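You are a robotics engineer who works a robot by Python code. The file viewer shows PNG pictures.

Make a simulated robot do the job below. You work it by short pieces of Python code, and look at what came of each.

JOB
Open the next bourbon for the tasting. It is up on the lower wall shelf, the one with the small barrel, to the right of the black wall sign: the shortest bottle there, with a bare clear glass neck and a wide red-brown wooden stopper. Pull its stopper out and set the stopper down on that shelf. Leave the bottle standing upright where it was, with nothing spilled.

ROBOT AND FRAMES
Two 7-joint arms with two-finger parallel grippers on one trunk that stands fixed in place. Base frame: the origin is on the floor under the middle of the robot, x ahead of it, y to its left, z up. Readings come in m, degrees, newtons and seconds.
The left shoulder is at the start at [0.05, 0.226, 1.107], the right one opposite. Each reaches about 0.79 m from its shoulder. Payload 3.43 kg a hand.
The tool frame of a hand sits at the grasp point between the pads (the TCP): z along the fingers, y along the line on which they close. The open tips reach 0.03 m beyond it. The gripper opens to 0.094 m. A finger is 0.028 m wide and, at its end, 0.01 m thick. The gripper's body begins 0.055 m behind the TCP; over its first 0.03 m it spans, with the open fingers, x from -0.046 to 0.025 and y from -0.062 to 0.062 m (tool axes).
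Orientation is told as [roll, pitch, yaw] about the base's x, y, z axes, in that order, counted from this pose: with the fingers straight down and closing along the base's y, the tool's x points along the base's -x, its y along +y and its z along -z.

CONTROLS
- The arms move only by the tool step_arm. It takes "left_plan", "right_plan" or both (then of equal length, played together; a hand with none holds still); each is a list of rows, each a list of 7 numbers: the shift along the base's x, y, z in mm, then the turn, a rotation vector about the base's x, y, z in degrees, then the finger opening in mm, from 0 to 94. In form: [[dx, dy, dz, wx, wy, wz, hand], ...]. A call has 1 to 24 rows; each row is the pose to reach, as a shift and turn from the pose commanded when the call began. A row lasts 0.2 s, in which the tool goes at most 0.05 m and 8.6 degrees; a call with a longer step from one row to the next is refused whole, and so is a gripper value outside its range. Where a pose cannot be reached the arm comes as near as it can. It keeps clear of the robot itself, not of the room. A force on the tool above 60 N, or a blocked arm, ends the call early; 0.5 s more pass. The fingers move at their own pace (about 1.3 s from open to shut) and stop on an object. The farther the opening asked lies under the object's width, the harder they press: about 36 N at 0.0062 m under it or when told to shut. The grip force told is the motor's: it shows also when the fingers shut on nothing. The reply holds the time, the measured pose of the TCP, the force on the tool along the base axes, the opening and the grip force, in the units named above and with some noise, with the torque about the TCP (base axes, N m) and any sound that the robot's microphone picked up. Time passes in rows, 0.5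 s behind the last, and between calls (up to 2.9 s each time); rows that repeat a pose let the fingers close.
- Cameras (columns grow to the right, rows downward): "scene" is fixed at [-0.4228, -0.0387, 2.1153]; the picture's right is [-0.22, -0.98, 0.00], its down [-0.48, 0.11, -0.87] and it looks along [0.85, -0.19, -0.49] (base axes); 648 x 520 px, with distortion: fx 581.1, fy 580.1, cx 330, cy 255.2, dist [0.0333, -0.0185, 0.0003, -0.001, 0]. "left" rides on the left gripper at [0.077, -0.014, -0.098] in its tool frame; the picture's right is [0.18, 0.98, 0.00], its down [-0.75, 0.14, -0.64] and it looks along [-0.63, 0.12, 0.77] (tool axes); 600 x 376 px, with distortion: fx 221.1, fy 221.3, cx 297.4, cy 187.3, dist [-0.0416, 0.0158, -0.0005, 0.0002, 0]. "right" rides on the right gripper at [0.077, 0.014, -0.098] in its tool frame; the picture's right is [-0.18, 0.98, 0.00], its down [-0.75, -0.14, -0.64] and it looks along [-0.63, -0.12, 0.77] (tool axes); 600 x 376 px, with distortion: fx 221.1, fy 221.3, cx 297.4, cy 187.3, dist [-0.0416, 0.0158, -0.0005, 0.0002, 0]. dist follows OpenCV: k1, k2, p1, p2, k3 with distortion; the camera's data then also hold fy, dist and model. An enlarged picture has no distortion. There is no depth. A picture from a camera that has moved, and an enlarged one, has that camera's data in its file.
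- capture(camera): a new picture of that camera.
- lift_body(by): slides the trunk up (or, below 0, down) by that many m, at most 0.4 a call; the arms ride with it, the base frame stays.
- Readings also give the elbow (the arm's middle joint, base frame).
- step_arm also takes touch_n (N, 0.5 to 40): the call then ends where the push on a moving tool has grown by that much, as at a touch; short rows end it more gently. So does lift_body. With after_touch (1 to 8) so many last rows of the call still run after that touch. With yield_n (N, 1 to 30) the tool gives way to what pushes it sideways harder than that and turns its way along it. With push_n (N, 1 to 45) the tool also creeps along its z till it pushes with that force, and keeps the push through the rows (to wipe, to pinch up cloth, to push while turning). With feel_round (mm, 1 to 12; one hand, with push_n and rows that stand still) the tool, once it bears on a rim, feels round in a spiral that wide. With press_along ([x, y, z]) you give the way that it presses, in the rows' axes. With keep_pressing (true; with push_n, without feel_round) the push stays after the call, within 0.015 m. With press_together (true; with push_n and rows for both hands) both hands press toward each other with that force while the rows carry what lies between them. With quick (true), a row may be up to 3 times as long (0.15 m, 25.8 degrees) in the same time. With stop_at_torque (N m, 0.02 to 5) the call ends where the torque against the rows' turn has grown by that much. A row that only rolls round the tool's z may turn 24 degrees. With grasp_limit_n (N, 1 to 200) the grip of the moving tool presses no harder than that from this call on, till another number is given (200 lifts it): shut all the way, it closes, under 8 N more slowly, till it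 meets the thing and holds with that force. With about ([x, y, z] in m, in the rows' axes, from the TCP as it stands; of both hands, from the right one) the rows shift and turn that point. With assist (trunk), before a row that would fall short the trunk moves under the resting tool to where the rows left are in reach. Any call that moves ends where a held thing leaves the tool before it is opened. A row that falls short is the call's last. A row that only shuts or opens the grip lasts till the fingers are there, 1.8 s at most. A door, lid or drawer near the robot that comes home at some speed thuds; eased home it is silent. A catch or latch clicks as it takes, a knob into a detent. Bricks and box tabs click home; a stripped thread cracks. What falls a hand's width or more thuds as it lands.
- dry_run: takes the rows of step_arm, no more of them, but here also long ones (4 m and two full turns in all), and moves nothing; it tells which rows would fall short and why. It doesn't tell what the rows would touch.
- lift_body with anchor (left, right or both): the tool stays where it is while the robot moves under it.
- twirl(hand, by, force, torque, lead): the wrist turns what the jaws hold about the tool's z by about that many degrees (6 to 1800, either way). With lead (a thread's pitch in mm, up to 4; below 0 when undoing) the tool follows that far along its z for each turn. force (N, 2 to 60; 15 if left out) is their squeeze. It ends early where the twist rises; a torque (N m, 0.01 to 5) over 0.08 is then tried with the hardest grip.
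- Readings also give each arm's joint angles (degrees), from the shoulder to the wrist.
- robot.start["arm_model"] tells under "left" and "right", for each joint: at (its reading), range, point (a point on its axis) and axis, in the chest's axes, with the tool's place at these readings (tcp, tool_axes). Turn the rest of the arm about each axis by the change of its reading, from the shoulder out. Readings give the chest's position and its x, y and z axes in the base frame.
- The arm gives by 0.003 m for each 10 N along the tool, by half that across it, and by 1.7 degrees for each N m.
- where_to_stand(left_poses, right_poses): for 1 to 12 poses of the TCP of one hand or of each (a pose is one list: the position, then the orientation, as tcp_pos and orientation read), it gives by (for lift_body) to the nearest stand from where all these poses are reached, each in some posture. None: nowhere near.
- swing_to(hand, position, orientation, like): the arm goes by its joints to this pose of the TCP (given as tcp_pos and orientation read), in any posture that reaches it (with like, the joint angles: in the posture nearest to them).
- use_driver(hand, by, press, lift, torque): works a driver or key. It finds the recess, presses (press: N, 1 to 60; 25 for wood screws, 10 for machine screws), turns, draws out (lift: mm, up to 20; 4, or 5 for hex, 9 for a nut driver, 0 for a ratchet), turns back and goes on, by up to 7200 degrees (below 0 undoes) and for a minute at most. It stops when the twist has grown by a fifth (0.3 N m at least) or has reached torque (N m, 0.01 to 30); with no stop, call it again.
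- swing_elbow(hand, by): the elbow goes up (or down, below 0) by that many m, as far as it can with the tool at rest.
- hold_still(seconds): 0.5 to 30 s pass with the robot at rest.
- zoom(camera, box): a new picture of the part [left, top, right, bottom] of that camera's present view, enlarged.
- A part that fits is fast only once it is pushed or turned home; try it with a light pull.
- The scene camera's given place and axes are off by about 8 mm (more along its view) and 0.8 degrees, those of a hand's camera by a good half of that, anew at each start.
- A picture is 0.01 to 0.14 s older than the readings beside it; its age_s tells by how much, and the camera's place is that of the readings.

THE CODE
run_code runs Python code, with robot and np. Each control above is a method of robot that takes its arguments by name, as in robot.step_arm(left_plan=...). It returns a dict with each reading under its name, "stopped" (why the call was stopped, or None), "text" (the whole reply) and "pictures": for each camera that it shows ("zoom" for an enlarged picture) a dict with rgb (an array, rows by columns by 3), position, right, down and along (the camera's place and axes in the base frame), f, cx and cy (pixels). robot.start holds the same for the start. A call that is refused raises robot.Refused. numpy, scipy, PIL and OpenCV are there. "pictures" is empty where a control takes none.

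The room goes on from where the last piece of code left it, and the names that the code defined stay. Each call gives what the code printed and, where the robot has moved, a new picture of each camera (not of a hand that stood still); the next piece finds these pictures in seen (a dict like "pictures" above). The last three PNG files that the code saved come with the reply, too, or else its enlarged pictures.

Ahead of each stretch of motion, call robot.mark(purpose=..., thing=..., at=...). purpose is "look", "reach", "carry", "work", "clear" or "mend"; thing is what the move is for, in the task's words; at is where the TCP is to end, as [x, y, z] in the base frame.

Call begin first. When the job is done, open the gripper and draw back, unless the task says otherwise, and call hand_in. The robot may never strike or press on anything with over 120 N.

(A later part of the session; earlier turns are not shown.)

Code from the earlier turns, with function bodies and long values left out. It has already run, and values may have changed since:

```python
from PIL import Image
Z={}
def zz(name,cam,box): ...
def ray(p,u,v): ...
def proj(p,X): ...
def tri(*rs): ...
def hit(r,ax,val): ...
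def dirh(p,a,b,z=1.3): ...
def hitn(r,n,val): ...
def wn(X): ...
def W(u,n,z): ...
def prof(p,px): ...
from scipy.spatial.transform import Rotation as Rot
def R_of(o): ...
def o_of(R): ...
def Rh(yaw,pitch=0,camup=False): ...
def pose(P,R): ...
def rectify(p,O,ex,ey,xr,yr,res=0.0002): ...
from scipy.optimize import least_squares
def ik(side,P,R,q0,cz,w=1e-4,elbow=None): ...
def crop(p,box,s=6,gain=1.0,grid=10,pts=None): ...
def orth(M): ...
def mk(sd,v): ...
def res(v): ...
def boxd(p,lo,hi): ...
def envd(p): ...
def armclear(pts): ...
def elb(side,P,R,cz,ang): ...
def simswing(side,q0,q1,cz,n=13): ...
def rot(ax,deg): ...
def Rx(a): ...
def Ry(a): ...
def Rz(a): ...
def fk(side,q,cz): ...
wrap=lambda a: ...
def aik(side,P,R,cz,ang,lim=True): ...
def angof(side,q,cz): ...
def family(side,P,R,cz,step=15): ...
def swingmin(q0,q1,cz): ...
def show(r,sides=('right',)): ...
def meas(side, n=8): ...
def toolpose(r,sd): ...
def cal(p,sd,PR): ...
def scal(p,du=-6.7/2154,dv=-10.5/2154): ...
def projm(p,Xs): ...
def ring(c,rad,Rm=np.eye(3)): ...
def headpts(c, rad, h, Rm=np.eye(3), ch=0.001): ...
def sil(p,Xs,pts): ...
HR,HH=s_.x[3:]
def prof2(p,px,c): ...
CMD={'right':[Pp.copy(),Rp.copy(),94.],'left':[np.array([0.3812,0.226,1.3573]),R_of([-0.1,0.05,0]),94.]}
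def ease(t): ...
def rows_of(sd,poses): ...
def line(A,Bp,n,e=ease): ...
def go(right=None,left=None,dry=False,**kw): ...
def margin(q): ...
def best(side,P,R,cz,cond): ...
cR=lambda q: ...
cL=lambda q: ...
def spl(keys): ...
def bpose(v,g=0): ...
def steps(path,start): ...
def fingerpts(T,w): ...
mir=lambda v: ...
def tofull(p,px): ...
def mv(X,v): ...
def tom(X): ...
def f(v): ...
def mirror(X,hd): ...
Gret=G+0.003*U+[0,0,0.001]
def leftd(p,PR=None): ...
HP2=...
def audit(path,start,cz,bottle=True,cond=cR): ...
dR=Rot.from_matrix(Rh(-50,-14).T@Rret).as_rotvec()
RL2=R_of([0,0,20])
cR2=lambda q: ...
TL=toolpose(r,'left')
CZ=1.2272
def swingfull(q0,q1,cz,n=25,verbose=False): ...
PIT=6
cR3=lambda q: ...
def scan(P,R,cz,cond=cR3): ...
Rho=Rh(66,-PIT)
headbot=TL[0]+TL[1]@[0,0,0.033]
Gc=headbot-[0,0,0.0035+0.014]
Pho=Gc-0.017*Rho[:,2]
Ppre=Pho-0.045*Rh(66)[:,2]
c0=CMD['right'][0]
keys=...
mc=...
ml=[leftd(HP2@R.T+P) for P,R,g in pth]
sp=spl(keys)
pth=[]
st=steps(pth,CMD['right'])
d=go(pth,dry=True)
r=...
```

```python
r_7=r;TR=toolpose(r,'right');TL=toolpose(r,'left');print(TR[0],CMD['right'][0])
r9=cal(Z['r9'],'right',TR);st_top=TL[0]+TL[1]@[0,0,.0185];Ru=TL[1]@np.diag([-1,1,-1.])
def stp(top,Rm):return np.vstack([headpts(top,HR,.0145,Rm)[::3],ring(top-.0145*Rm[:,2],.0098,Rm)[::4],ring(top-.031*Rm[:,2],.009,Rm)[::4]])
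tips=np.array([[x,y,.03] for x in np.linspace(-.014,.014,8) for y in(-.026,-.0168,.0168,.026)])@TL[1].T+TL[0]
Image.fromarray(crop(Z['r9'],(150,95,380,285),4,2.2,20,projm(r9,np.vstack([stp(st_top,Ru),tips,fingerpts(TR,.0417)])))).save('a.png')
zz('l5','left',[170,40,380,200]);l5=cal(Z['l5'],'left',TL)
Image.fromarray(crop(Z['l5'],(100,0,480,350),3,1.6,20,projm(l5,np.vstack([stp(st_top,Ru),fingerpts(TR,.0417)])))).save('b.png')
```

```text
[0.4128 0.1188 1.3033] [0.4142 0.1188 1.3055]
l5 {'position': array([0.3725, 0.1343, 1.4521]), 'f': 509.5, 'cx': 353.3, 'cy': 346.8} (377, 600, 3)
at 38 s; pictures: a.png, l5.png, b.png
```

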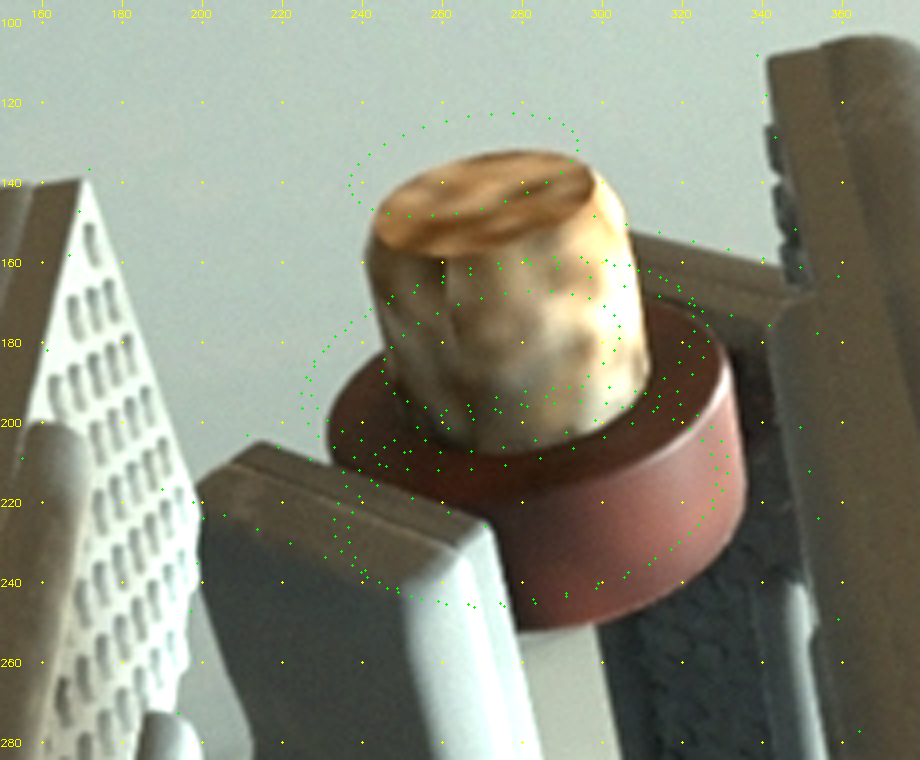

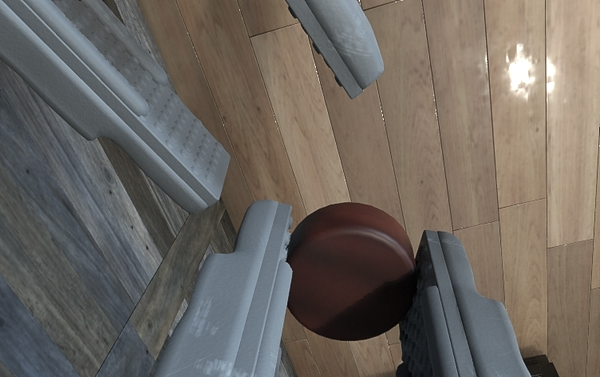

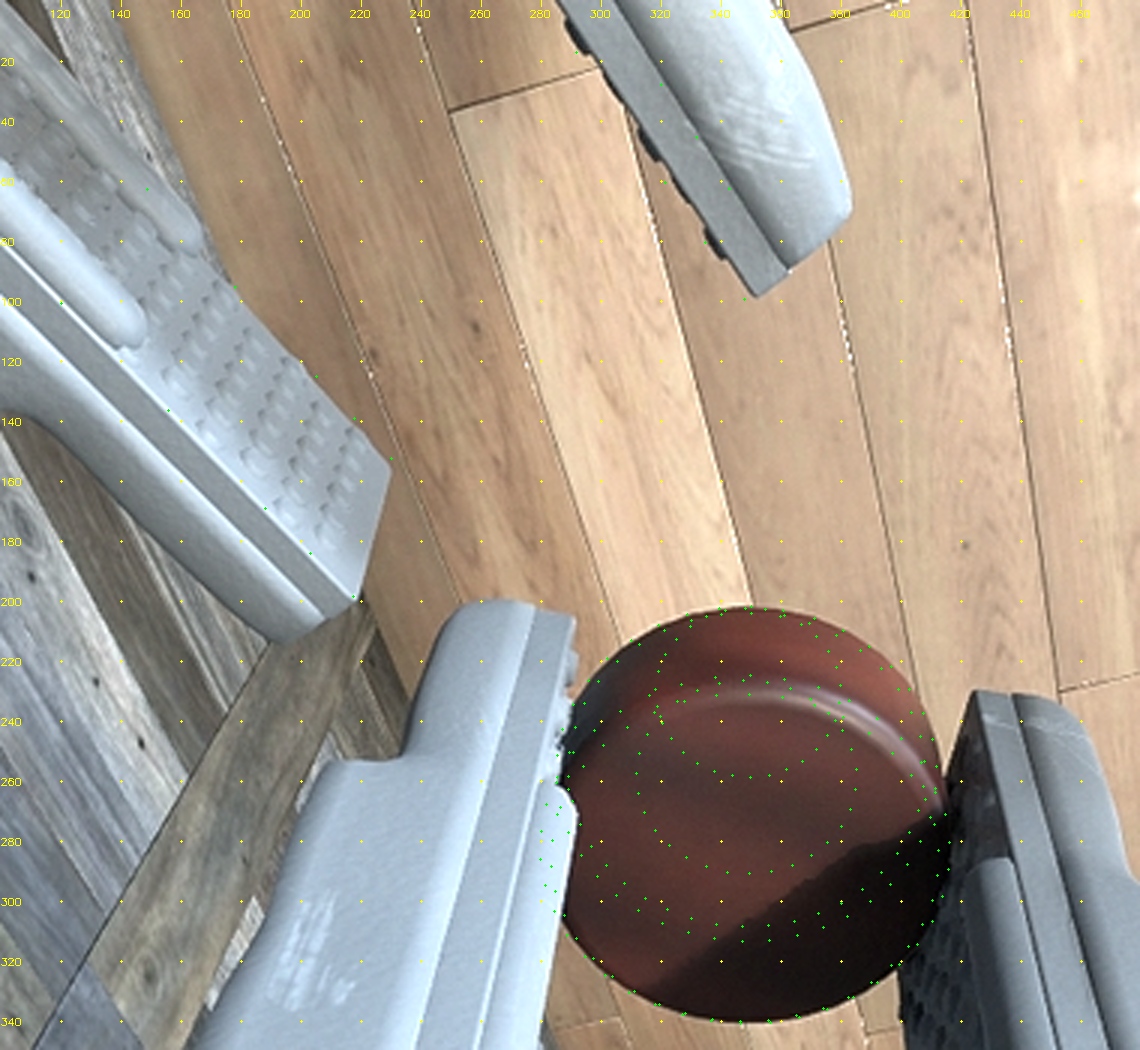

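```python
sr=[(231,202),(236,190),(244,183),(282,252),(300,249.5),(320,240),(333,227),(336,215),(333,190),(327,176),(315,169)]
sl=[(350,201.5),(320,208),(300,222),(380,208),(400,225),(414,260),(400,322),(380,335),(350,340),(320,335),(295,315)]
def f(v):return np.r_[np.array(sil(l5,headpts(v[:3],v[3],v[4],Ru),sl))/509*.125,np.array(sil(r9,headpts(v[:3],v[3],v[4],Ru),sr))/588*.19,(v[3]-.0168)*.5,(v[4]-.0145)*.3]*1000
s_=least_squares(f,[*st_top,.017,.015],diff_step=1e-4,x_scale=1e-3);print(s_.x,s_.fun.round(2),TL[1].T@(s_.x[:3]-TL[0]))
ST=s_.x[:3].copy();print('cork end',prof2(r9,(270.5,145),ST))
Gc=np.array([ST[0],ST[1],TL[0][2]-0.030-0.005-0.014]);Pho=Gc-0.017*Rho[:,2];print(Pho)
robot.mark(purpose='reach',thing='stopper',at=Pho.tolist())
r=go(line(CMD['right'],[Pho,Rho,33],5));show(r,('right','left'))
TR=toolpose(r,'right');print(TR[0],TR[1].T@(ST-TR[0]))
zz('r10','right',[220,95,400,235]);zz('s16','scene',[80,375,180,465]);zz('l6','left',[170,40,380,200])
```

```text
[0.4377 0.1752 1.3377 0.0165 0.0142] [ 0.09  0.04 -0.12  0.07  0.44  0.31  0.05 -0.08  0.09 -0.15  0.25 -0.16
 -0.07  0.23  0.12 -0.12 -0.04 -0.01 -0.19 -0.37 -0.16 -0.19 -0.14 -0.08] [0.0017 0.0003 0.0162]
cork end (0.3, -30.2)
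[0.4308 0.1598 1.3066]
t 39.5 stopped None chest z 1.2273
right [0.4308, 0.1591, 1.3056] [0.7, -84.0, 65.1] F [-1.1, 0.4, 0.3] M [-0.03, 0.0, 0.02] w 0.0338 g 0.0
   q [  95.6   17.8  -77.   108.1 -136.3   31.7 -125.2] ang -85 armclear 0.243
left [0.439, 0.1761, 1.3538] [-0.2, 0.0, 20.2] F [-0.1, 0.0, -0.3] M [0.0, -0.01, 0.01] w 0.0321 g 35.9
   q [ 144.1   27.  -116.2   72.9  134.3 -106.2   61.2] ang 118 armclear 0.266
[0.4306 0.1594 1.3058] [-0.0336  0.      0.0139]
r10 {'position': array([0.3737, 0.0682, 1.2405]), 'f': 588.0, 'cx': 265.6, 'cy': 248.4} (377, 600, 3)
s16 {'position': array([-0.4228, -0.0387,  2.1153]), 'f': 3365.8, 'cx': 1473.4, 'cy': -689.7} (520, 648, 3)
l6 {'position': array([0.3727, 0.1343, 1.452 ]), 'f': 509.5, 'cx': 353.3, 'cy': 346.8} (377, 600, 3)
at 40 s; pictures: scene, right, r10.png, s16.png, l6.png
```

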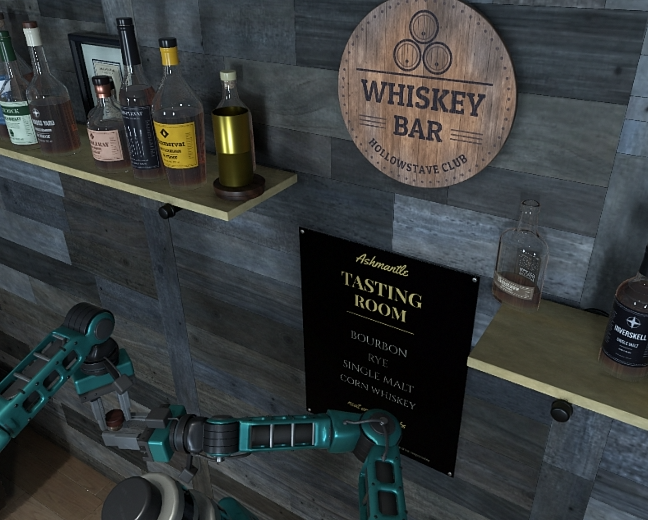

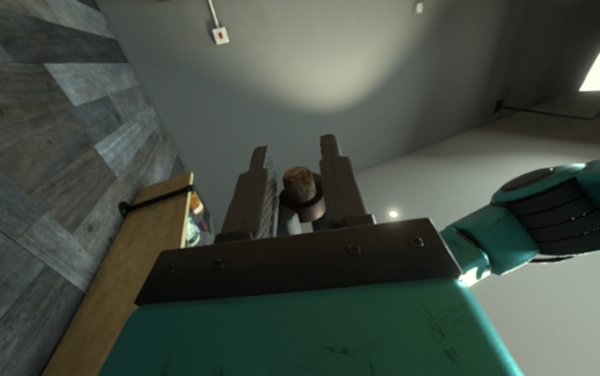

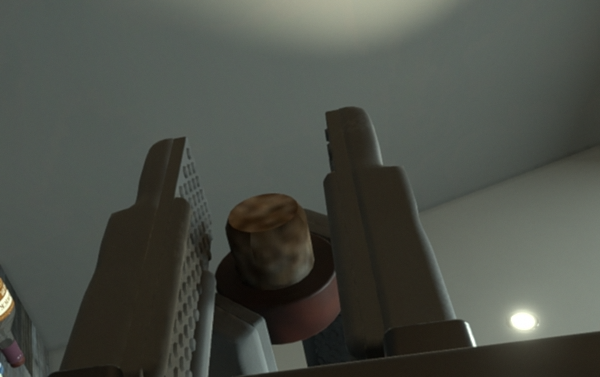

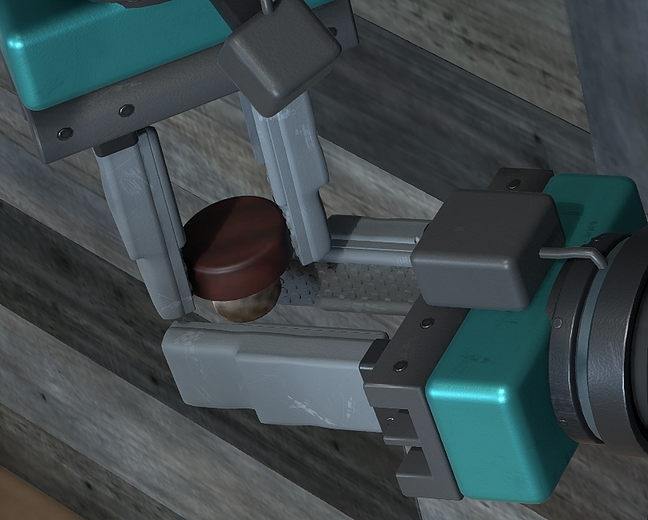

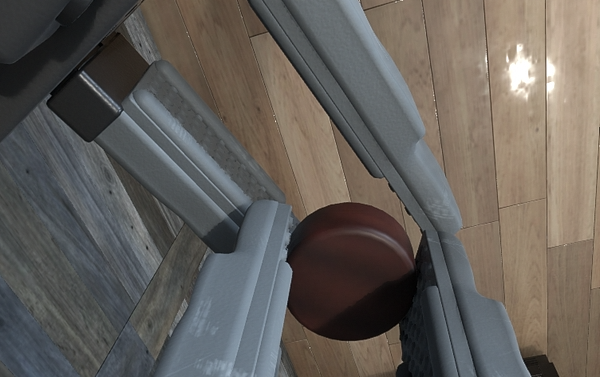

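```python
Pho2=Pho+[0,0,.0008]
r=go([[Pho2,Rho,0],[Pho2,Rho,0]],grasp_limit_n=18);show(r,('right','left'))
if r['right_grasp_force']<10:
    r=robot.hold_still(seconds=0.5);show(r,('right','left'))
zz('r11','right',[220,95,400,235]);zz('s17','scene',[80,375,180,465]);
```

```text
t 40.9 stopped None chest z 1.2273
right [0.4307, 0.1606, 1.3071] [1.5, -83.8, 64.4] F [2.9, 0.0, -0.1] M [0.04, -0.03, -0.11] w 0.019 g 16.3
   q [  95.8   17.9  -77.2  107.9 -135.7   31.4 -125.5] ang -86 armclear 0.242
left [0.4393, 0.1768, 1.3539] [0.0, 0.2, 20.3] F [-2.8, 0.5, 0.4] M [0.0, 0.05, 0.04] w 0.0321 g 35.9
   q [ 144.1   27.  -116.3   72.8  134.4 -106.4   61.3] ang 118 armclear 0.266
r11 {'position': array([0.374 , 0.0689, 1.2431]), 'f': 588.0, 'cx': 265.6, 'cy': 248.4} (377, 600, 3)
s17 {'position': array([-0.4228, -0.0387,  2.1153]), 'f': 3365.8, 'cx': 1473.4, 'cy': -689.7} (520, 648, 3)
at 41 s; pictures: scene, right, r11.png, s17.png
```

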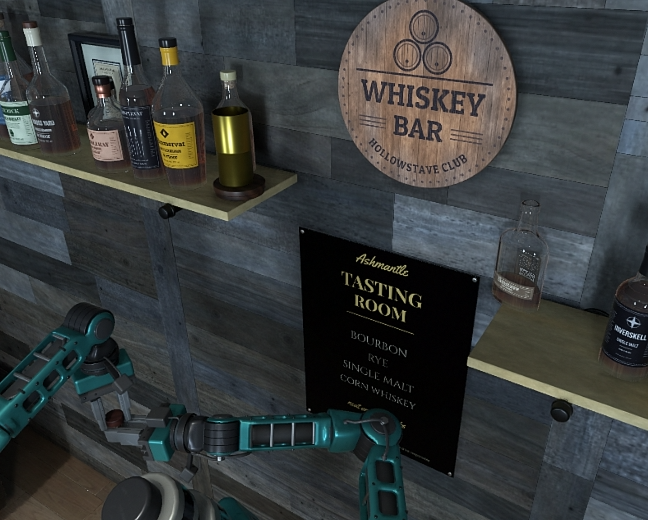

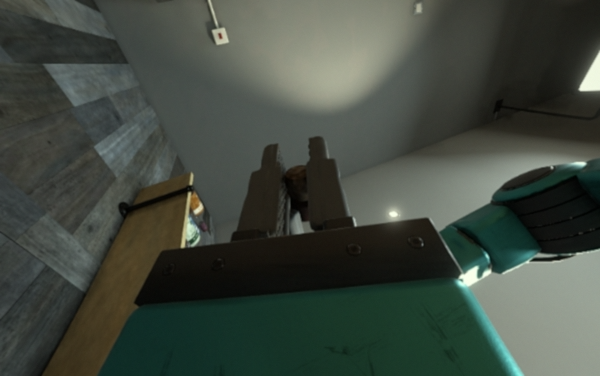

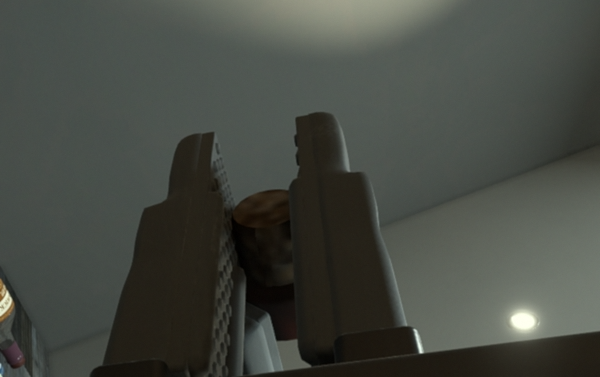

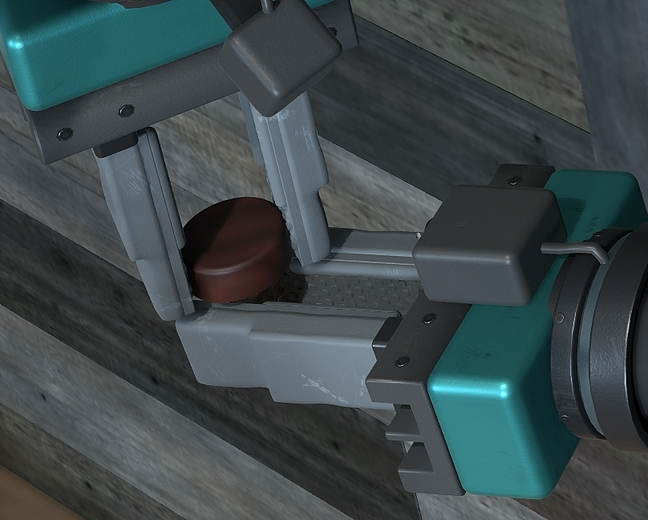

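```python
L0=CMD['left'][0].copy();PL3=np.array([0.40,0.28,1.405])
robot.mark(purpose='clear',thing='stopper',at=PL3.tolist())
keys=np.array([[0,*L0,42],[3,*(L0+[0,0.001,.022]),56],[9,*PL3,70]]);sp=spl(keys)
lp=[[L0,RL2,42]]+[[sp(i)[:3],RL2,float(sp(i)[3])] for i in range(1,10)]
print(np.round([p_[0]-L0 for p_ in lp],4),go(left=lp,dry=True))
r=go(left=lp);show(r,('right','left'));print(r['text'][-100:])
zz('r12','right',[220,95,400,235]);zz('s18','scene',[80,375,180,465]);
```

```text
[[ 0.      0.      0.    ]
 [ 0.      0.0001  0.0044]
 [ 0.      0.0005  0.0137]
 [ 0.      0.001   0.022 ]
 [-0.003   0.0091  0.0281]
 [-0.0104  0.0285  0.0345]
 [-0.02    0.0534  0.0404]
 [-0.0296  0.0783  0.0453]
 [-0.037   0.0974  0.0487]
 [-0.04    0.105   0.05  ]] every row is in reach
t 43.8 stopped None chest z 1.2268
right [0.4302, 0.159, 1.3076] [1.2, -83.8, 65.1] F [0.2, 0.0, -0.2] M [0.01, 0.0, -0.04] w 0.019 g 16.7
   q [  96.1   18.   -77.2  107.9 -135.3   31.1 -125.7] ang -86 armclear 0.242
left [0.4004, 0.2804, 1.4045] [-0.3, 0.2, 20.2] F [-0.3, 0.1, 0.0] M [0.02, 0.0, 0.0] w 0.0707 g 0.1
   q [ 156.1   35.9 -126.1   70.7  135.  -115.3   48.3] ang 112 armclear 0.366
ion: [0.0005, 0.0005, 1.2268]
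chest axes: [[1.0, 0.0, 0.0], [0.0, 1.0, 0.0001], [0.0, -0.0001, 1.0]]
r12 {'position': array([0.3743, 0.0684, 1.2411]), 'f': 588.0, 'cx': 265.6, 'cy': 248.4} (377, 600, 3)
s18 {'position': array([-0.4228, -0.0387,  2.1153]), 'f': 3365.8, 'cx': 1473.4, 'cy': -689.7} (520, 648, 3)
at 44 s; pictures: scene, left, r12.png, s18.png
```

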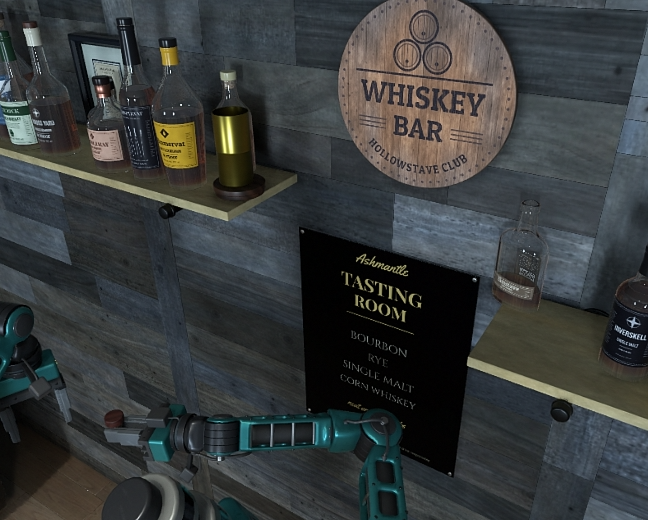

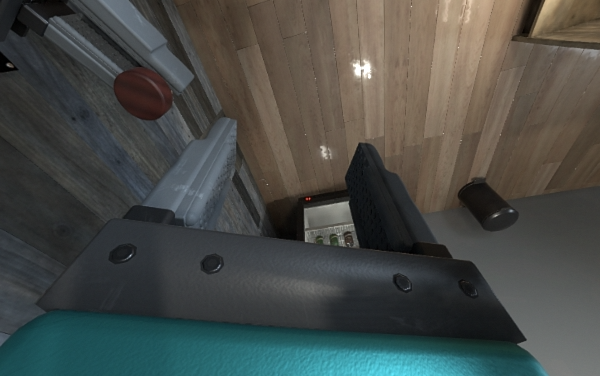

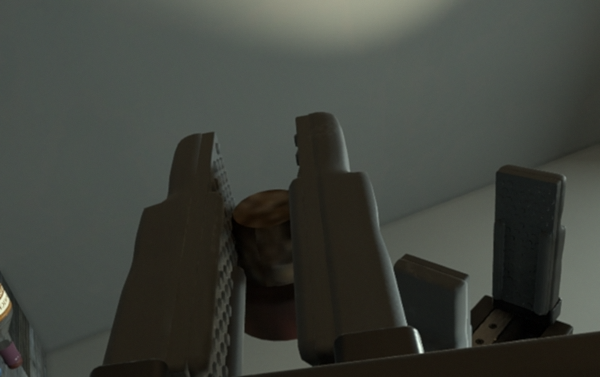

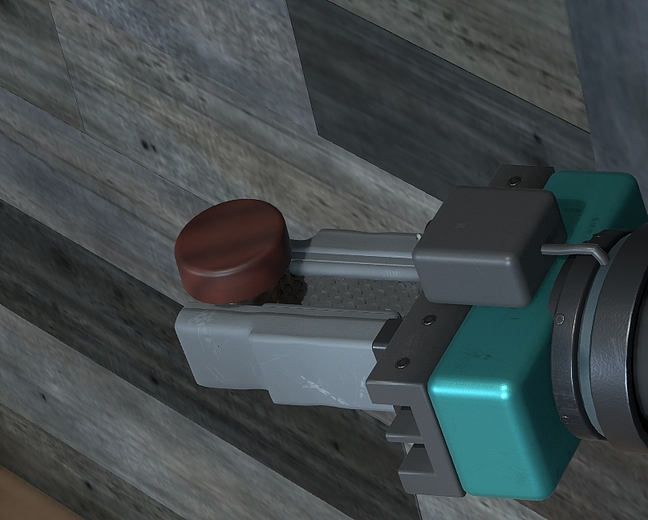

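```python
TR=toolpose(r,'right');st_t=np.array([-0.032,0,0.0135]);print(TR[1].T@(ST-TR[0]))
cz=r['chest position'][2]-0.11
s,qa=scan(TR[0],TR[1],cz,cR);print(s)
Lsave=[c for c in CMD['left']];CMD['left']=[Lsave[0]-[0,0,.11],Lsave[1],Lsave[2]]
for yaw,u,n,z_ in[(15,-0.02,0.42,1.56),(5,0.03,0.445,1.565),(-5,0.07,0.465,1.565),(-20,0.135,0.49,1.562),(-34,0.185,0.503,1.545),(-36,0.19,0.503,1.52)]:
    R=Rh(yaw,PIT,True);P=W(u,n,z_)-R@st_t;s,q=scan(P,R,cz);print(yaw,s,swingfull(qa,q,cz))
R=Rh(5,PIT,True);P=W(0.03,0.445,1.565)-R@st_t;s,qv=scan(P,R,cz);Pv,Rv=P,R
print(swingfull(qa,qv,cz,13,True))
CMD['left']=Lsave
```

```text
[-0.032  -0.0002  0.0144]
hand 0.290 ang -120..-24 min 0.220 best -108 c0.253 m41 [ 124.   18.  -89.   97. -106.   20. -130.]
15 hand 0.067 ang -30..39 min 0.090 best -6 c0.099 m25 [ 145.   48.  -48.   84. -104.   89.   27.] dev 0.091 arm 0.099 hand 0.056 left 0.037
5 hand 0.049 ang -15..42 min 0.084 best 6 c0.086 m20 [ 148.   49.  -49.   82. -110.   95.   24.] dev 0.108 arm 0.086 hand 0.029 left 0.038
-5 hand 0.044 ang -6..42 min 0.083 best 9 c0.083 m17 [ 152.   51.  -53.   82. -116.   98.   22.] dev 0.120 arm 0.083 hand 0.026 left 0.038
-20 hand 0.039 ang 3..42 min 0.080 best 12 c0.082 m12 [ 158.   54.  -59.   82. -126.  102.   18.] dev 0.141 arm 0.082 hand 0.022 left 0.038
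-34 hand 0.026 ang 3..36 min 0.082 best 9 c0.086 m10 [ 160.   58.  -63.   87. -136.  105.   16.] dev 0.155 arm 0.086 hand 0.016 left 0.038
-36 hand 0.015 ang 0..24 min 0.087 best 6 c0.093 m8 [ 159.   63.  -65.   94. -135.  107.   19.] dev 0.152 arm 0.092 hand 0.000 left 0.038
0.00 [0.4303 0.1591 1.3074] [ 0.4   0.91 -0.11] [0.    0.253 0.264 0.038]
0.08 [0.4427 0.1304 1.3478] [ 0.5   0.86 -0.08] [0.031 0.239 0.238 0.054]
0.17 [0.4505 0.0977 1.3877] [ 0.59  0.81 -0.04] [0.058 0.226 0.211 0.085]
0.25 [0.4532 0.0614 1.4262] [ 0.67  0.74 -0.  ] [0.079 0.214 0.187 0.121]
0.33 [0.451  0.022  1.4624] [0.74 0.67 0.03] [0.095 0.2   0.171 0.161]
0.42 [ 0.4437 -0.0199  1.4957] [0.8  0.59 0.06] [0.104 0.183 0.133 0.199]
0.50 [ 0.4317 -0.0638  1.5251] [0.86 0.51 0.09] [0.108 0.164 0.116 0.231]
0.58 [ 0.4151 -0.1091  1.5502] [0.9  0.43 0.11] [0.105 0.145 0.134 0.273]
0.67 [ 0.3946 -0.155   1.5703] [0.93 0.35 0.13] [0.095 0.127 0.136 0.33 ]
0.75 [ 0.3704 -0.2009  1.5851] [0.95 0.27 0.13] [0.08  0.114 0.112 0.373]
0.83 [ 0.3433 -0.2461  1.5943] [0.97 0.2  0.13] [0.058 0.108 0.089 0.414]
0.92 [ 0.3138 -0.2901  1.5977] [0.98 0.14 0.12] [0.032 0.105 0.06  0.462]
1.00 [ 0.2826 -0.3322  1.5954] [0.99 0.09 0.1 ] [0.    0.086 0.029 0.505]
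dev 0.108 arm 0.086 hand 0.029 left 0.038
at 44 s; pictures: none, as the robot has not moved
```

```python
Rv=Rh(12,PIT,True);Pv=W(-0.005,0.43,1.565)-Rv@st_t;s,qv=scan(Pv,Rv,cz);print(s,swingfull(qa,qv,cz))
Rpl=Rh(-36,PIT,True);Ppl=W(0.19,0.503,1.52)-Rpl@st_t
robot.mark(purpose='carry',thing='stopper',at=Ppl.tolist())
r=robot.lift_body(by=-0.11,anchor='right');show(r,('right','left'))
CZ=r['chest position'][2];CMD['left'][0]=CMD['left'][0]+[0,0,CZ-1.2268]
qa=np.array(r['right_joint angles']);print(swingfull(qa,qv,CZ))
if not r['stopped'] and CZ<1.125 and swingmin(qa,qv,CZ)[0]>.08 and swingmin(qa,qv,CZ)[1]>.04:
    r=robot.swing_to(hand='right',position=Pv.tolist(),orientation=o_of(Rv).tolist(),like=qv.tolist());show(r);print(r['text'][-100:])
    CMD['right']=[Pv.copy(),Rv.copy(),0]
    zz('r13','right',[220,95,400,235]);zz('s19','scene',[360,260,520,420]);
```

```text
hand 0.062 ang -27..42 min 0.086 best -3 c0.093 m23 [ 147.   48.  -49.   82. -105.   90.   26.] dev 0.097 arm 0.093 hand 0.054 left 0.073
t 46.0 stopped None chest z 1.1166
right [0.4313, 0.1588, 1.3082] [0.9, -83.7, 65.4] F [-0.8, 0.0, -0.1] M [0.0, -0.01, 0.0] w 0.019 g 16.6
   q [ 113.5   16.3  -76.7   96.8 -108.5   29.9 -137.4] ang -94 armclear 0.264
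left [0.4012, 0.2808, 1.2943] [-0.2, 0.2, 20.2] F [0.4, -0.7, 0.3] M [0.01, 0.03, 0.02] w 0.0707 g 0.1
   q [ 156.2   35.9 -126.2   70.7  135.  -115.2   48.3] ang 112 armclear 0.378
dev 0.095 arm 0.093 hand 0.054 left 0.037
Traceback (most recent call last):
  File "code57", line 9, in <module>
    r=robot.swing_to(hand='right',position=Pv.tolist(),orientation=o_of(Rv).tolist(),like=qv.tolist());show(r);print(r['text'][-100:])
Refused: it found no way there; nothing moved
at 46 s; pictures: scene, left
```

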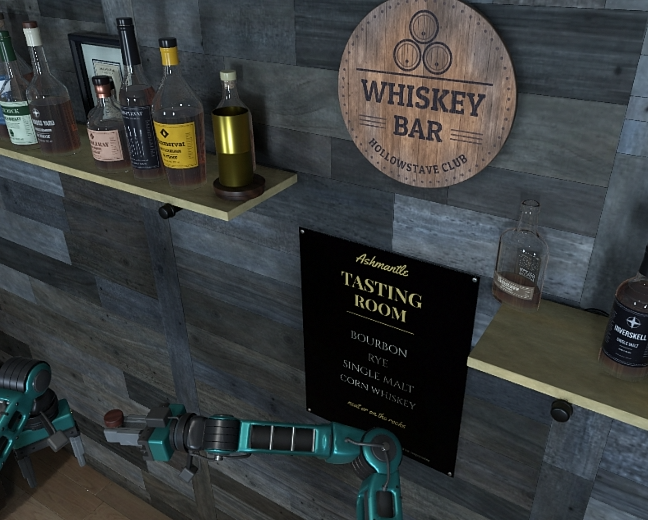

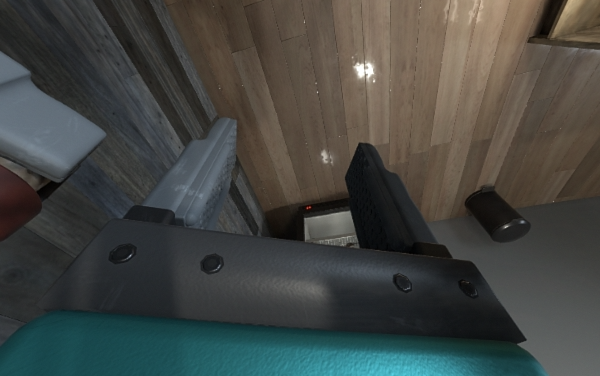

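```python
TR=toolpose(r,'right');CMD['right']=[Pho2.copy(),Rho.copy(),0];print(TR[0],Pho2)
def trap(t,a=0.08):
    v=1/(1-a);return v*t*t/(2*a) if t<a else (1-v*(1-t)**2/(2*a) if t>1-a else v*(t-a/2))
qs=min(aik('right',Pho2,Rho,CZ,angof('right',qa,CZ)),key=lambda q:np.abs(q-qa).sum())
s,qv=scan(Pv,Rv,CZ)
pth=[list(fk('right',qs+trap(i/24)*(qv-qs),CZ)[:2])+[0] for i in range(1,25)]
print(steps(pth,CMD['right']));print(np.round(rows_of('right',pth)[-4:],1))
print(go(pth,dry=True))
```

```text
[0.4307 0.1593 1.3077] [0.4308 0.1598 1.3074]
(np.float64(0.027601032286078065), np.float64(9.139604629338356))
[[-100.1 -415.9  283.5  125.7  103.6  -11.7    0. ]
 [-116.6 -436.9  286.4  132.8  108.4   -6.4    0. ]
 [-129.9 -453.   287.7  138.1  112.    -1.7    0. ]
 [-134.4 -458.4  288.  -139.9 -113.3    0.     0. ]]
right hand would fall short: row 24 (row 24: joint 7 at its end (1 is at the shoulder); short by 0.004 m and 192.0 degrees; another posture of the arm reaches the last pose; with assist the robot looks for a place from which the rows are in reach)
at 46 s; pictures: scene
```

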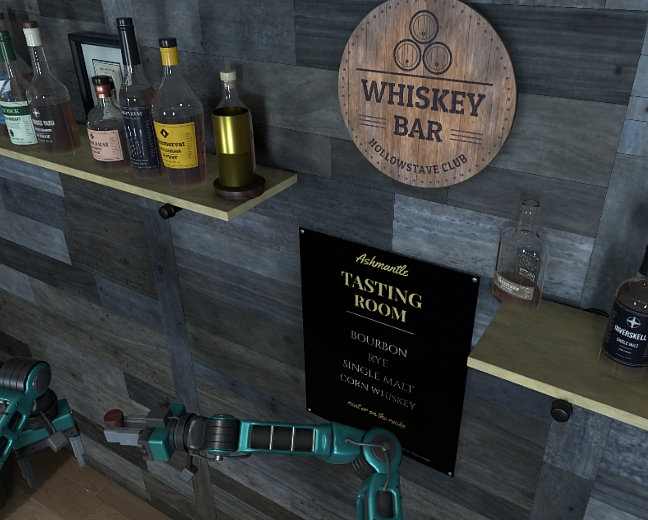

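```python
pth=[list(fk('right',qs+0.92*trap(i/24)*(qv-qs),CZ)[:2])+[0] for i in range(1,25)]
st=steps(pth,CMD['right']);d=go(pth,dry=True);print(st,d)
print([scan(P,R,CZ)[0][:42] for P,R,g in pth[11::3]])
if st[1]<8.6 and 'every row' in d:
    robot.mark(purpose='carry',thing='stopper',at=Ppl.tolist())
    r=go(pth);show(r);print(r['text'][-100:])
    zz('r13','right',[220,95,400,235]);zz('s19','scene',[340,260,520,420]);
```

```text
(np.float64(0.025393631167867), np.float64(8.354893765192035)) every row is in reach
['hand 0.166 ang -120..3 min 0.145 best -69 ', 'hand 0.183 ang -117..3 min 0.132 best -66 ', 'hand 0.136 ang -99..12 min 0.118 best -54 ', 'hand 0.111 ang -72..27 min 0.104 best -39 ', 'hand 0.084 ang -48..36 min 0.097 best -21 ']
t 51.2 stopped None chest z 1.1169
right [0.3261, -0.2616, 1.5903] [110.8, 72.8, -55.7] F [0.1, -0.7, -0.3] M [0.0, -0.03, 0.01] w 0.019 g 17.1
   q [ 139.3   42.9  -43.5   84.4 -110.6   89.4   11.9] ang -16 armclear 0.103
ion: [0.0005, 0.0003, 1.1169]
chest axes: [[1.0, 0.0, 0.0], [0.0, 1.0, -0.0001], [0.0, 0.0001, 1.0]]
r13 {'position': array([ 0.2213, -0.2802,  1.6586]), 'f': 588.0, 'cx': 265.6, 'cy': 248.4} (377, 600, 3)
s19 {'position': array([-0.4228, -0.0387,  2.1153]), 'f': 1889.1, 'cx': -0.4, 'cy': -15.6} (520, 648, 3)
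at 51 s; pictures: scene, right, r13.png, s19.png
```

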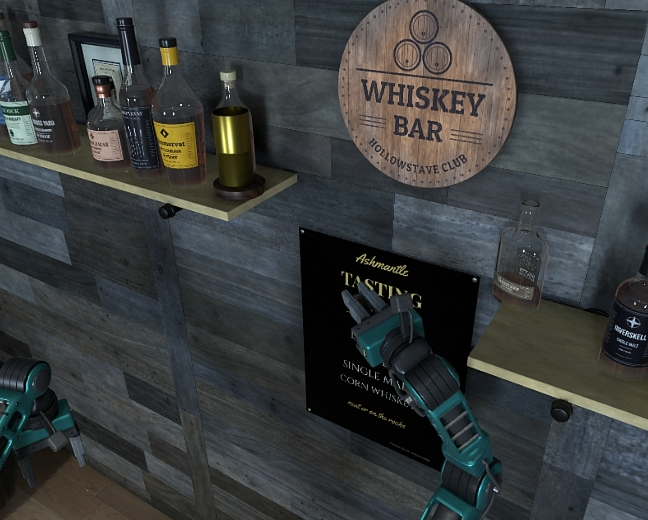

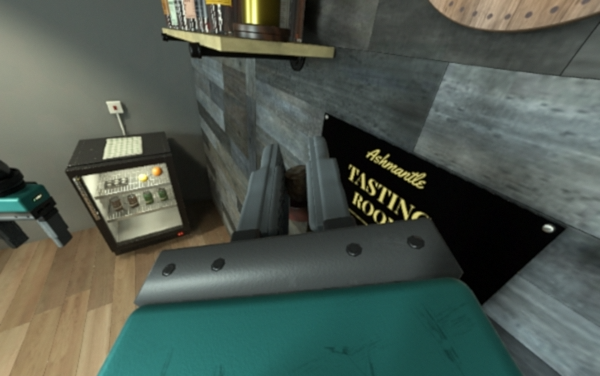

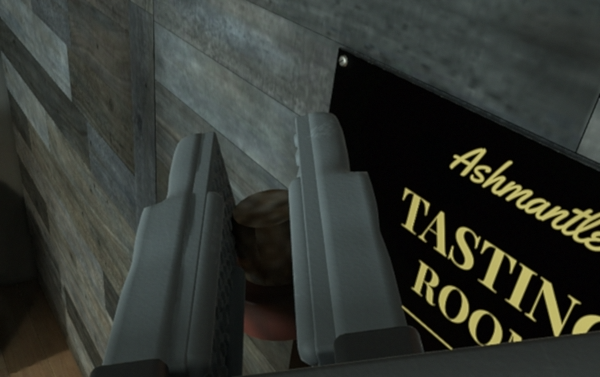

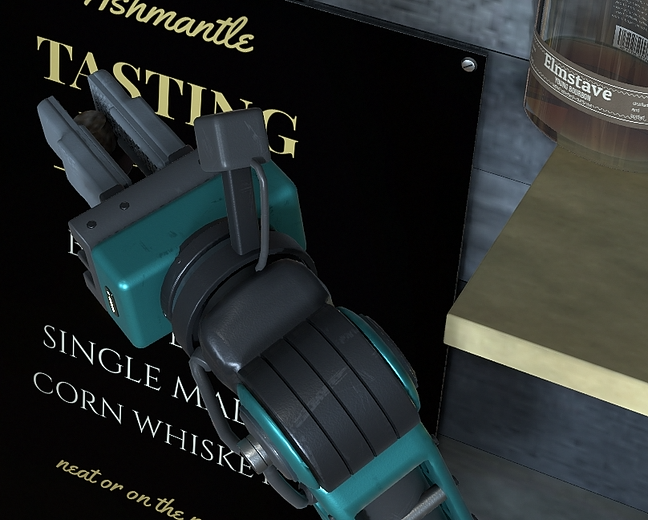

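```python
P0,R0c,_=CMD['right'];h0=P0+R0c@st_t;yaw0=np.degrees(np.arctan2(R0c[1,2],R0c[0,2]));dR2=Rot.from_matrix(Rh(yaw0,PIT,True).T@R0c).as_rotvec();print(wn(h0),yaw0,np.degrees(dR2))
keys=np.array([[0,*wn(h0),yaw0],[6,0.06,0.462,1.565,-4],[9,0.145,0.492,1.562,-23],[13,0.19,0.503,1.542,-36]]);sp=spl(keys);pth=[]
for i in range(1,14):
    v=sp(i);R=Rh(v[3],PIT,True)@Rot.from_rotvec(dR2*(1-ease(min(1,i/5)))).as_matrix();pth.append([W(*v[:3])-R@st_t,R,0])
st=steps(pth,CMD['right']);d=go(pth+[[Ppl,Rpl,0],[Ppl-[0,0,.008],Rpl,0]],dry=True);print(st,d)
for P,R,g in pth:print(scan(P,R,CZ)[0])
if st[1]<8.6 and st[0]<.05 and 'every row' in d:
    r=go(pth);show(r);print(r['text'][-100:])
    zz('r14','right',[120,60,480,290]);zz('s20','scene',[420,280,600,440]);
```

```text
[-0.0477  0.4329  1.5627] 14.521410093917307 [  0.0197  -0.1383 -16.2419]
(np.float64(0.032346687139055606), np.float64(7.219598248862926)) every row is in reach
hand 0.080 ang -48..36 min 0.096 best -18 c0.103 m27 [ 142.   44.  -48.   83. -108.   88.   14.]
hand 0.073 ang -42..36 min 0.094 best -15 c0.104 m26 [ 144.   46.  -49.   83. -108.   89.   17.]
hand 0.065 ang -33..36 min 0.091 best -9 c0.101 m24 [ 145.   47.  -49.   83. -110.   91.   21.]
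hand 0.054 ang -24..39 min 0.088 best -3 c0.093 m22 [ 147.   48.  -50.   83. -111.   93.   24.]
hand 0.046 ang -18..39 min 0.086 best 3 c0.088 m19 [ 149.   49.  -51.   82. -114.   96.   24.]
hand 0.044 ang -9..42 min 0.084 best 6 c0.085 m18 [ 152.   51.  -54.   82. -115.   97.   23.]
hand 0.043 ang -3..42 min 0.083 best 9 c0.083 m15 [ 155.   52.  -57.   82. -118.   99.   21.]
hand 0.042 ang 0..42 min 0.082 best 12 c0.083 m13 [ 157.   53.  -57.   82. -124.  101.   19.]
hand 0.040 ang 3..42 min 0.081 best 12 c0.083 m12 [ 158.   54.  -60.   82. -128.  103.   17.]
hand 0.037 ang 3..39 min 0.082 best 12 c0.084 m11 [ 159.   55.  -60.   83. -132.  104.   16.]
hand 0.031 ang 3..36 min 0.082 best 9 c0.086 m9 [ 161.   57.  -64.   85. -133.  104.   17.]
hand 0.026 ang 3..33 min 0.083 best 9 c0.087 m9 [ 159.   58.  -63.   87. -137.  106.   16.]
hand 0.024 ang 0..33 min 0.083 best 9 c0.087 m9 [ 159.   58.  -62.   88. -138.  106.   16.]
t 54.1 stopped None chest z 1.1169
right [0.216, -0.475, 1.5722] [178.9, 83.8, -37.2] F [-0.5, -0.2, -0.3] M [0.03, 0.03, 0.0] w 0.019 g 17.1
   q [ 154.6   57.6  -56.3   88.9 -141.   108.3   14. ] ang 13 armclear 0.086
ion: [0.0005, 0.0001, 1.1169]
chest axes: [[1.0, 0.0, 0.0], [0.0, 1.0, 0.0002], [0.0, -0.0002, 1.0]]
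r14 {'position': array([ 0.1223, -0.4239,  1.6379]), 'f': 352.9, 'cx': 295.8, 'cy': 208.1} (377, 600, 3)
s20 {'position': array([-0.4228, -0.0387,  2.1153]), 'f': 1890.0, 'cx': -259.0, 'cy': -80.3} (520, 648, 3)
at 54 s; pictures: scene, right, r14.png, s20.png
```

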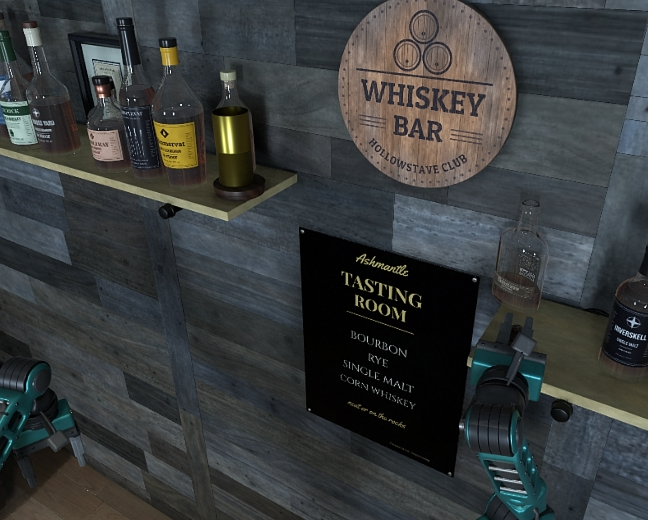

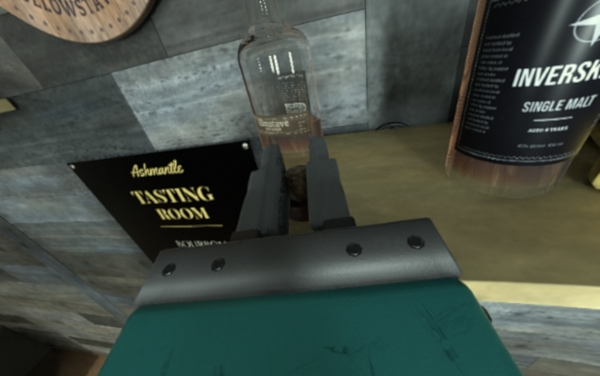

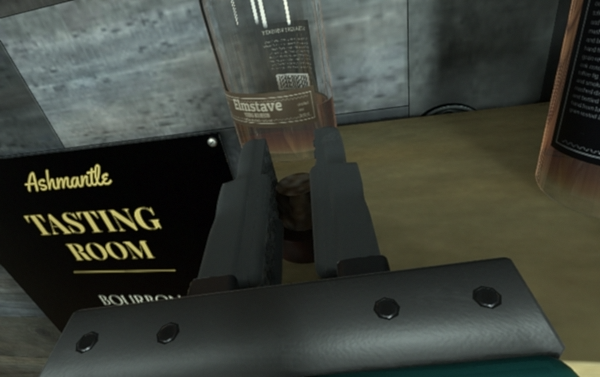

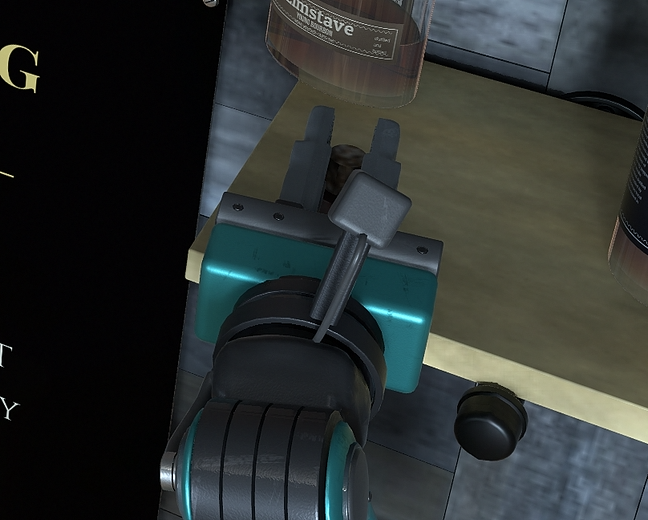

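```python
TR=toolpose(r,'right');pc=cal(seen['right'],'right',TR);s3=scal(Z['s3']);print('head',wn(TR[0]+TR[1]@st_t))
for zs in(1.51,1.515,1.52,1.525):
    print(zs,[wn(hit(ray(pc,*px),2,zs))[:2] for px in[(470,280),(599,286),(345,133),(440,125)]],[wn(hit(ray(s3,*px),2,zs))[:2] for px in[(167,314),(648,479),(352,171),(500,214)]])
ok=wn(hit(ray(pc,470,280),2,1.52))[1]
if 0.448<ok<0.47:
    P0=CMD['right'][0].copy()
    r=go([[P0-[0,0,d/1000],Rpl,0] for d in(3,8,12.5,15.5,17.5,19,20,21,22,23,24,25,26,27,28,29)],touch_n=2.0);show(r);print(r['text'][-200:])
    TR=toolpose(r,'right');print('head',wn(TR[0]+TR[1]@st_t))
    zz('r15','right',[220,95,400,235]);zz('s21','scene',[420,280,600,440]);
```

```text
head [0.1897 0.5021 1.541 ]
1.51 [array([0.2877, 0.4658]), array([0.3448, 0.4649]), array([0.2213, 0.711 ]), array([0.351 , 0.7021])] [array([0.13  , 0.4704]), array([0.4108, 0.4724]), array([0.1918, 0.7034]), array([0.2962, 0.7021])]
1.515 [array([0.2852, 0.4626]), array([0.3402, 0.4617]), array([0.2213, 0.6985]), array([0.3461, 0.69  ])] [array([0.1316, 0.4642]), array([0.41  , 0.4662]), array([0.1929, 0.6953]), array([0.2964, 0.694 ])]
1.52 [array([0.2827, 0.4594]), array([0.3355, 0.4585]), array([0.2213, 0.686 ]), array([0.3412, 0.6778])] [array([0.1332, 0.4581]), array([0.4093, 0.46  ]), array([0.194 , 0.6872]), array([0.2966, 0.6859])]
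1.525 [array([0.2802, 0.4562]), array([0.3309, 0.4553]), array([0.2213, 0.6736]), array([0.3363, 0.6657])] [array([0.1348, 0.4519]), array([0.4086, 0.4538]), array([0.195 , 0.6791]), array([0.2968, 0.6778])]
t 56.5 stopped stopped in row 9 (right hand): the force on the tool changed by as much as was asked; the commanded pose now lies on the row's line, as far along as the tool got chest z 1.1168
right [0.217, -0.4763, 1.552] [178.7, 83.9, -37.4] F [-0.3, -0.2, -1.0] M [0.04, 0.0, 0.02] w 0.019 g 16.8
   q [ 152.5   60.8  -55.3   93.8 -139.4  109.2   15.8] ang 11 armclear 0.090
.0], [0.0, 1.0, 0.0], [0.0, 0.0, 1.0]]
stopped in row 9 (right hand): the force on the tool changed by as much as was asked; the commanded pose now lies on the row's line, as far along as the tool got
head [0.1898 0.5035 1.5213]
r15 {'position': array([ 0.1237, -0.4254,  1.619 ]), 'f': 588.0, 'cx': 265.6, 'cy': 248.4} (377, 600, 3)
s21 {'position': array([-0.4228, -0.0387,  2.1153]), 'f': 1890.0, 'cx': -259.0, 'cy': -80.3} (520, 648, 3)
at 56 s; pictures: scene, right, r15.png, s21.png
```

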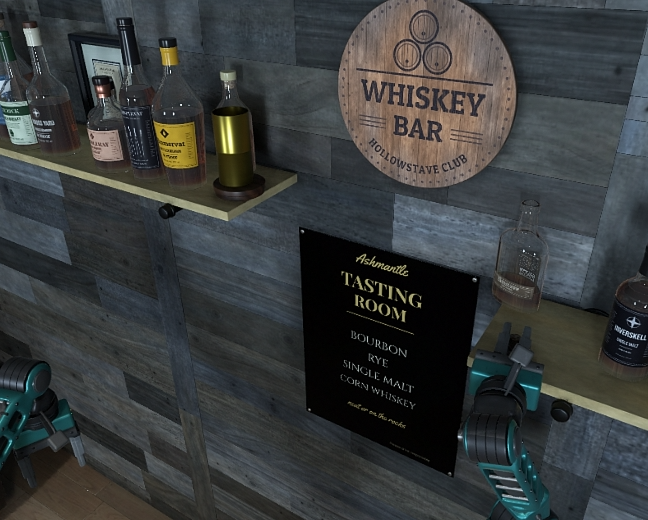

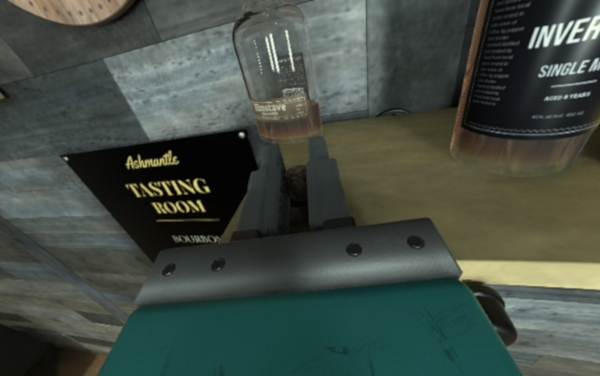

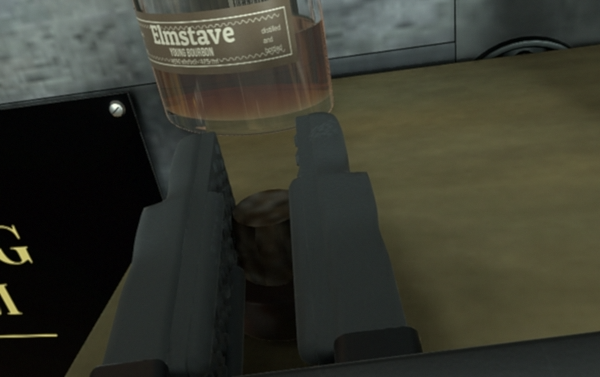

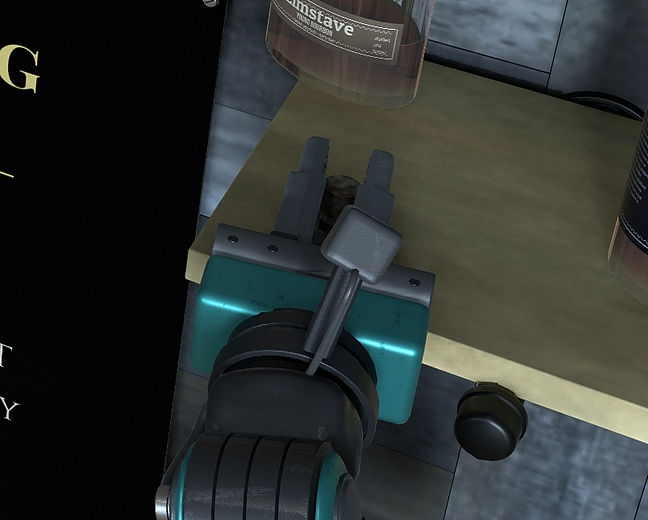

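```python
CMD['right']=[np.array([P0[0],P0[1],TR[0][2]]),Rpl.copy(),0]
Rend=Rh(8,PIT,True);Pend=W(0.0,0.41,1.565)-Rend@st_t
robot.mark(purpose='clear',thing='stopper',at=Pend.tolist())
r=go([[CMD['right'][0]-[0,0,.0005],Rpl,46]]);show(r);print(r['text'][-100:])
zz('r16','right',[220,95,400,235]);
```

```text
t 57.2 stopped None chest z 1.1169
right [0.217, -0.4762, 1.5521] [178.7, 83.9, -37.5] F [0.8, 0.3, 0.5] M [-0.01, -0.06, 0.04] w 0.0457 g 0.0
   q [ 152.6   60.8  -55.3   93.9 -139.4  109.2   15.8] ang 11 armclear 0.090
t position: [0.0005, 0.0002, 1.1169]
chest axes: [[1.0, 0.0, 0.0], [0.0, 1.0, 0.0], [0.0, 0.0, 1.0]]
r16 {'position': array([ 0.1237, -0.4253,  1.6191]), 'f': 588.0, 'cx': 265.6, 'cy': 248.4} (377, 600, 3)
at 57 s; pictures: scene, right, r16.png
```

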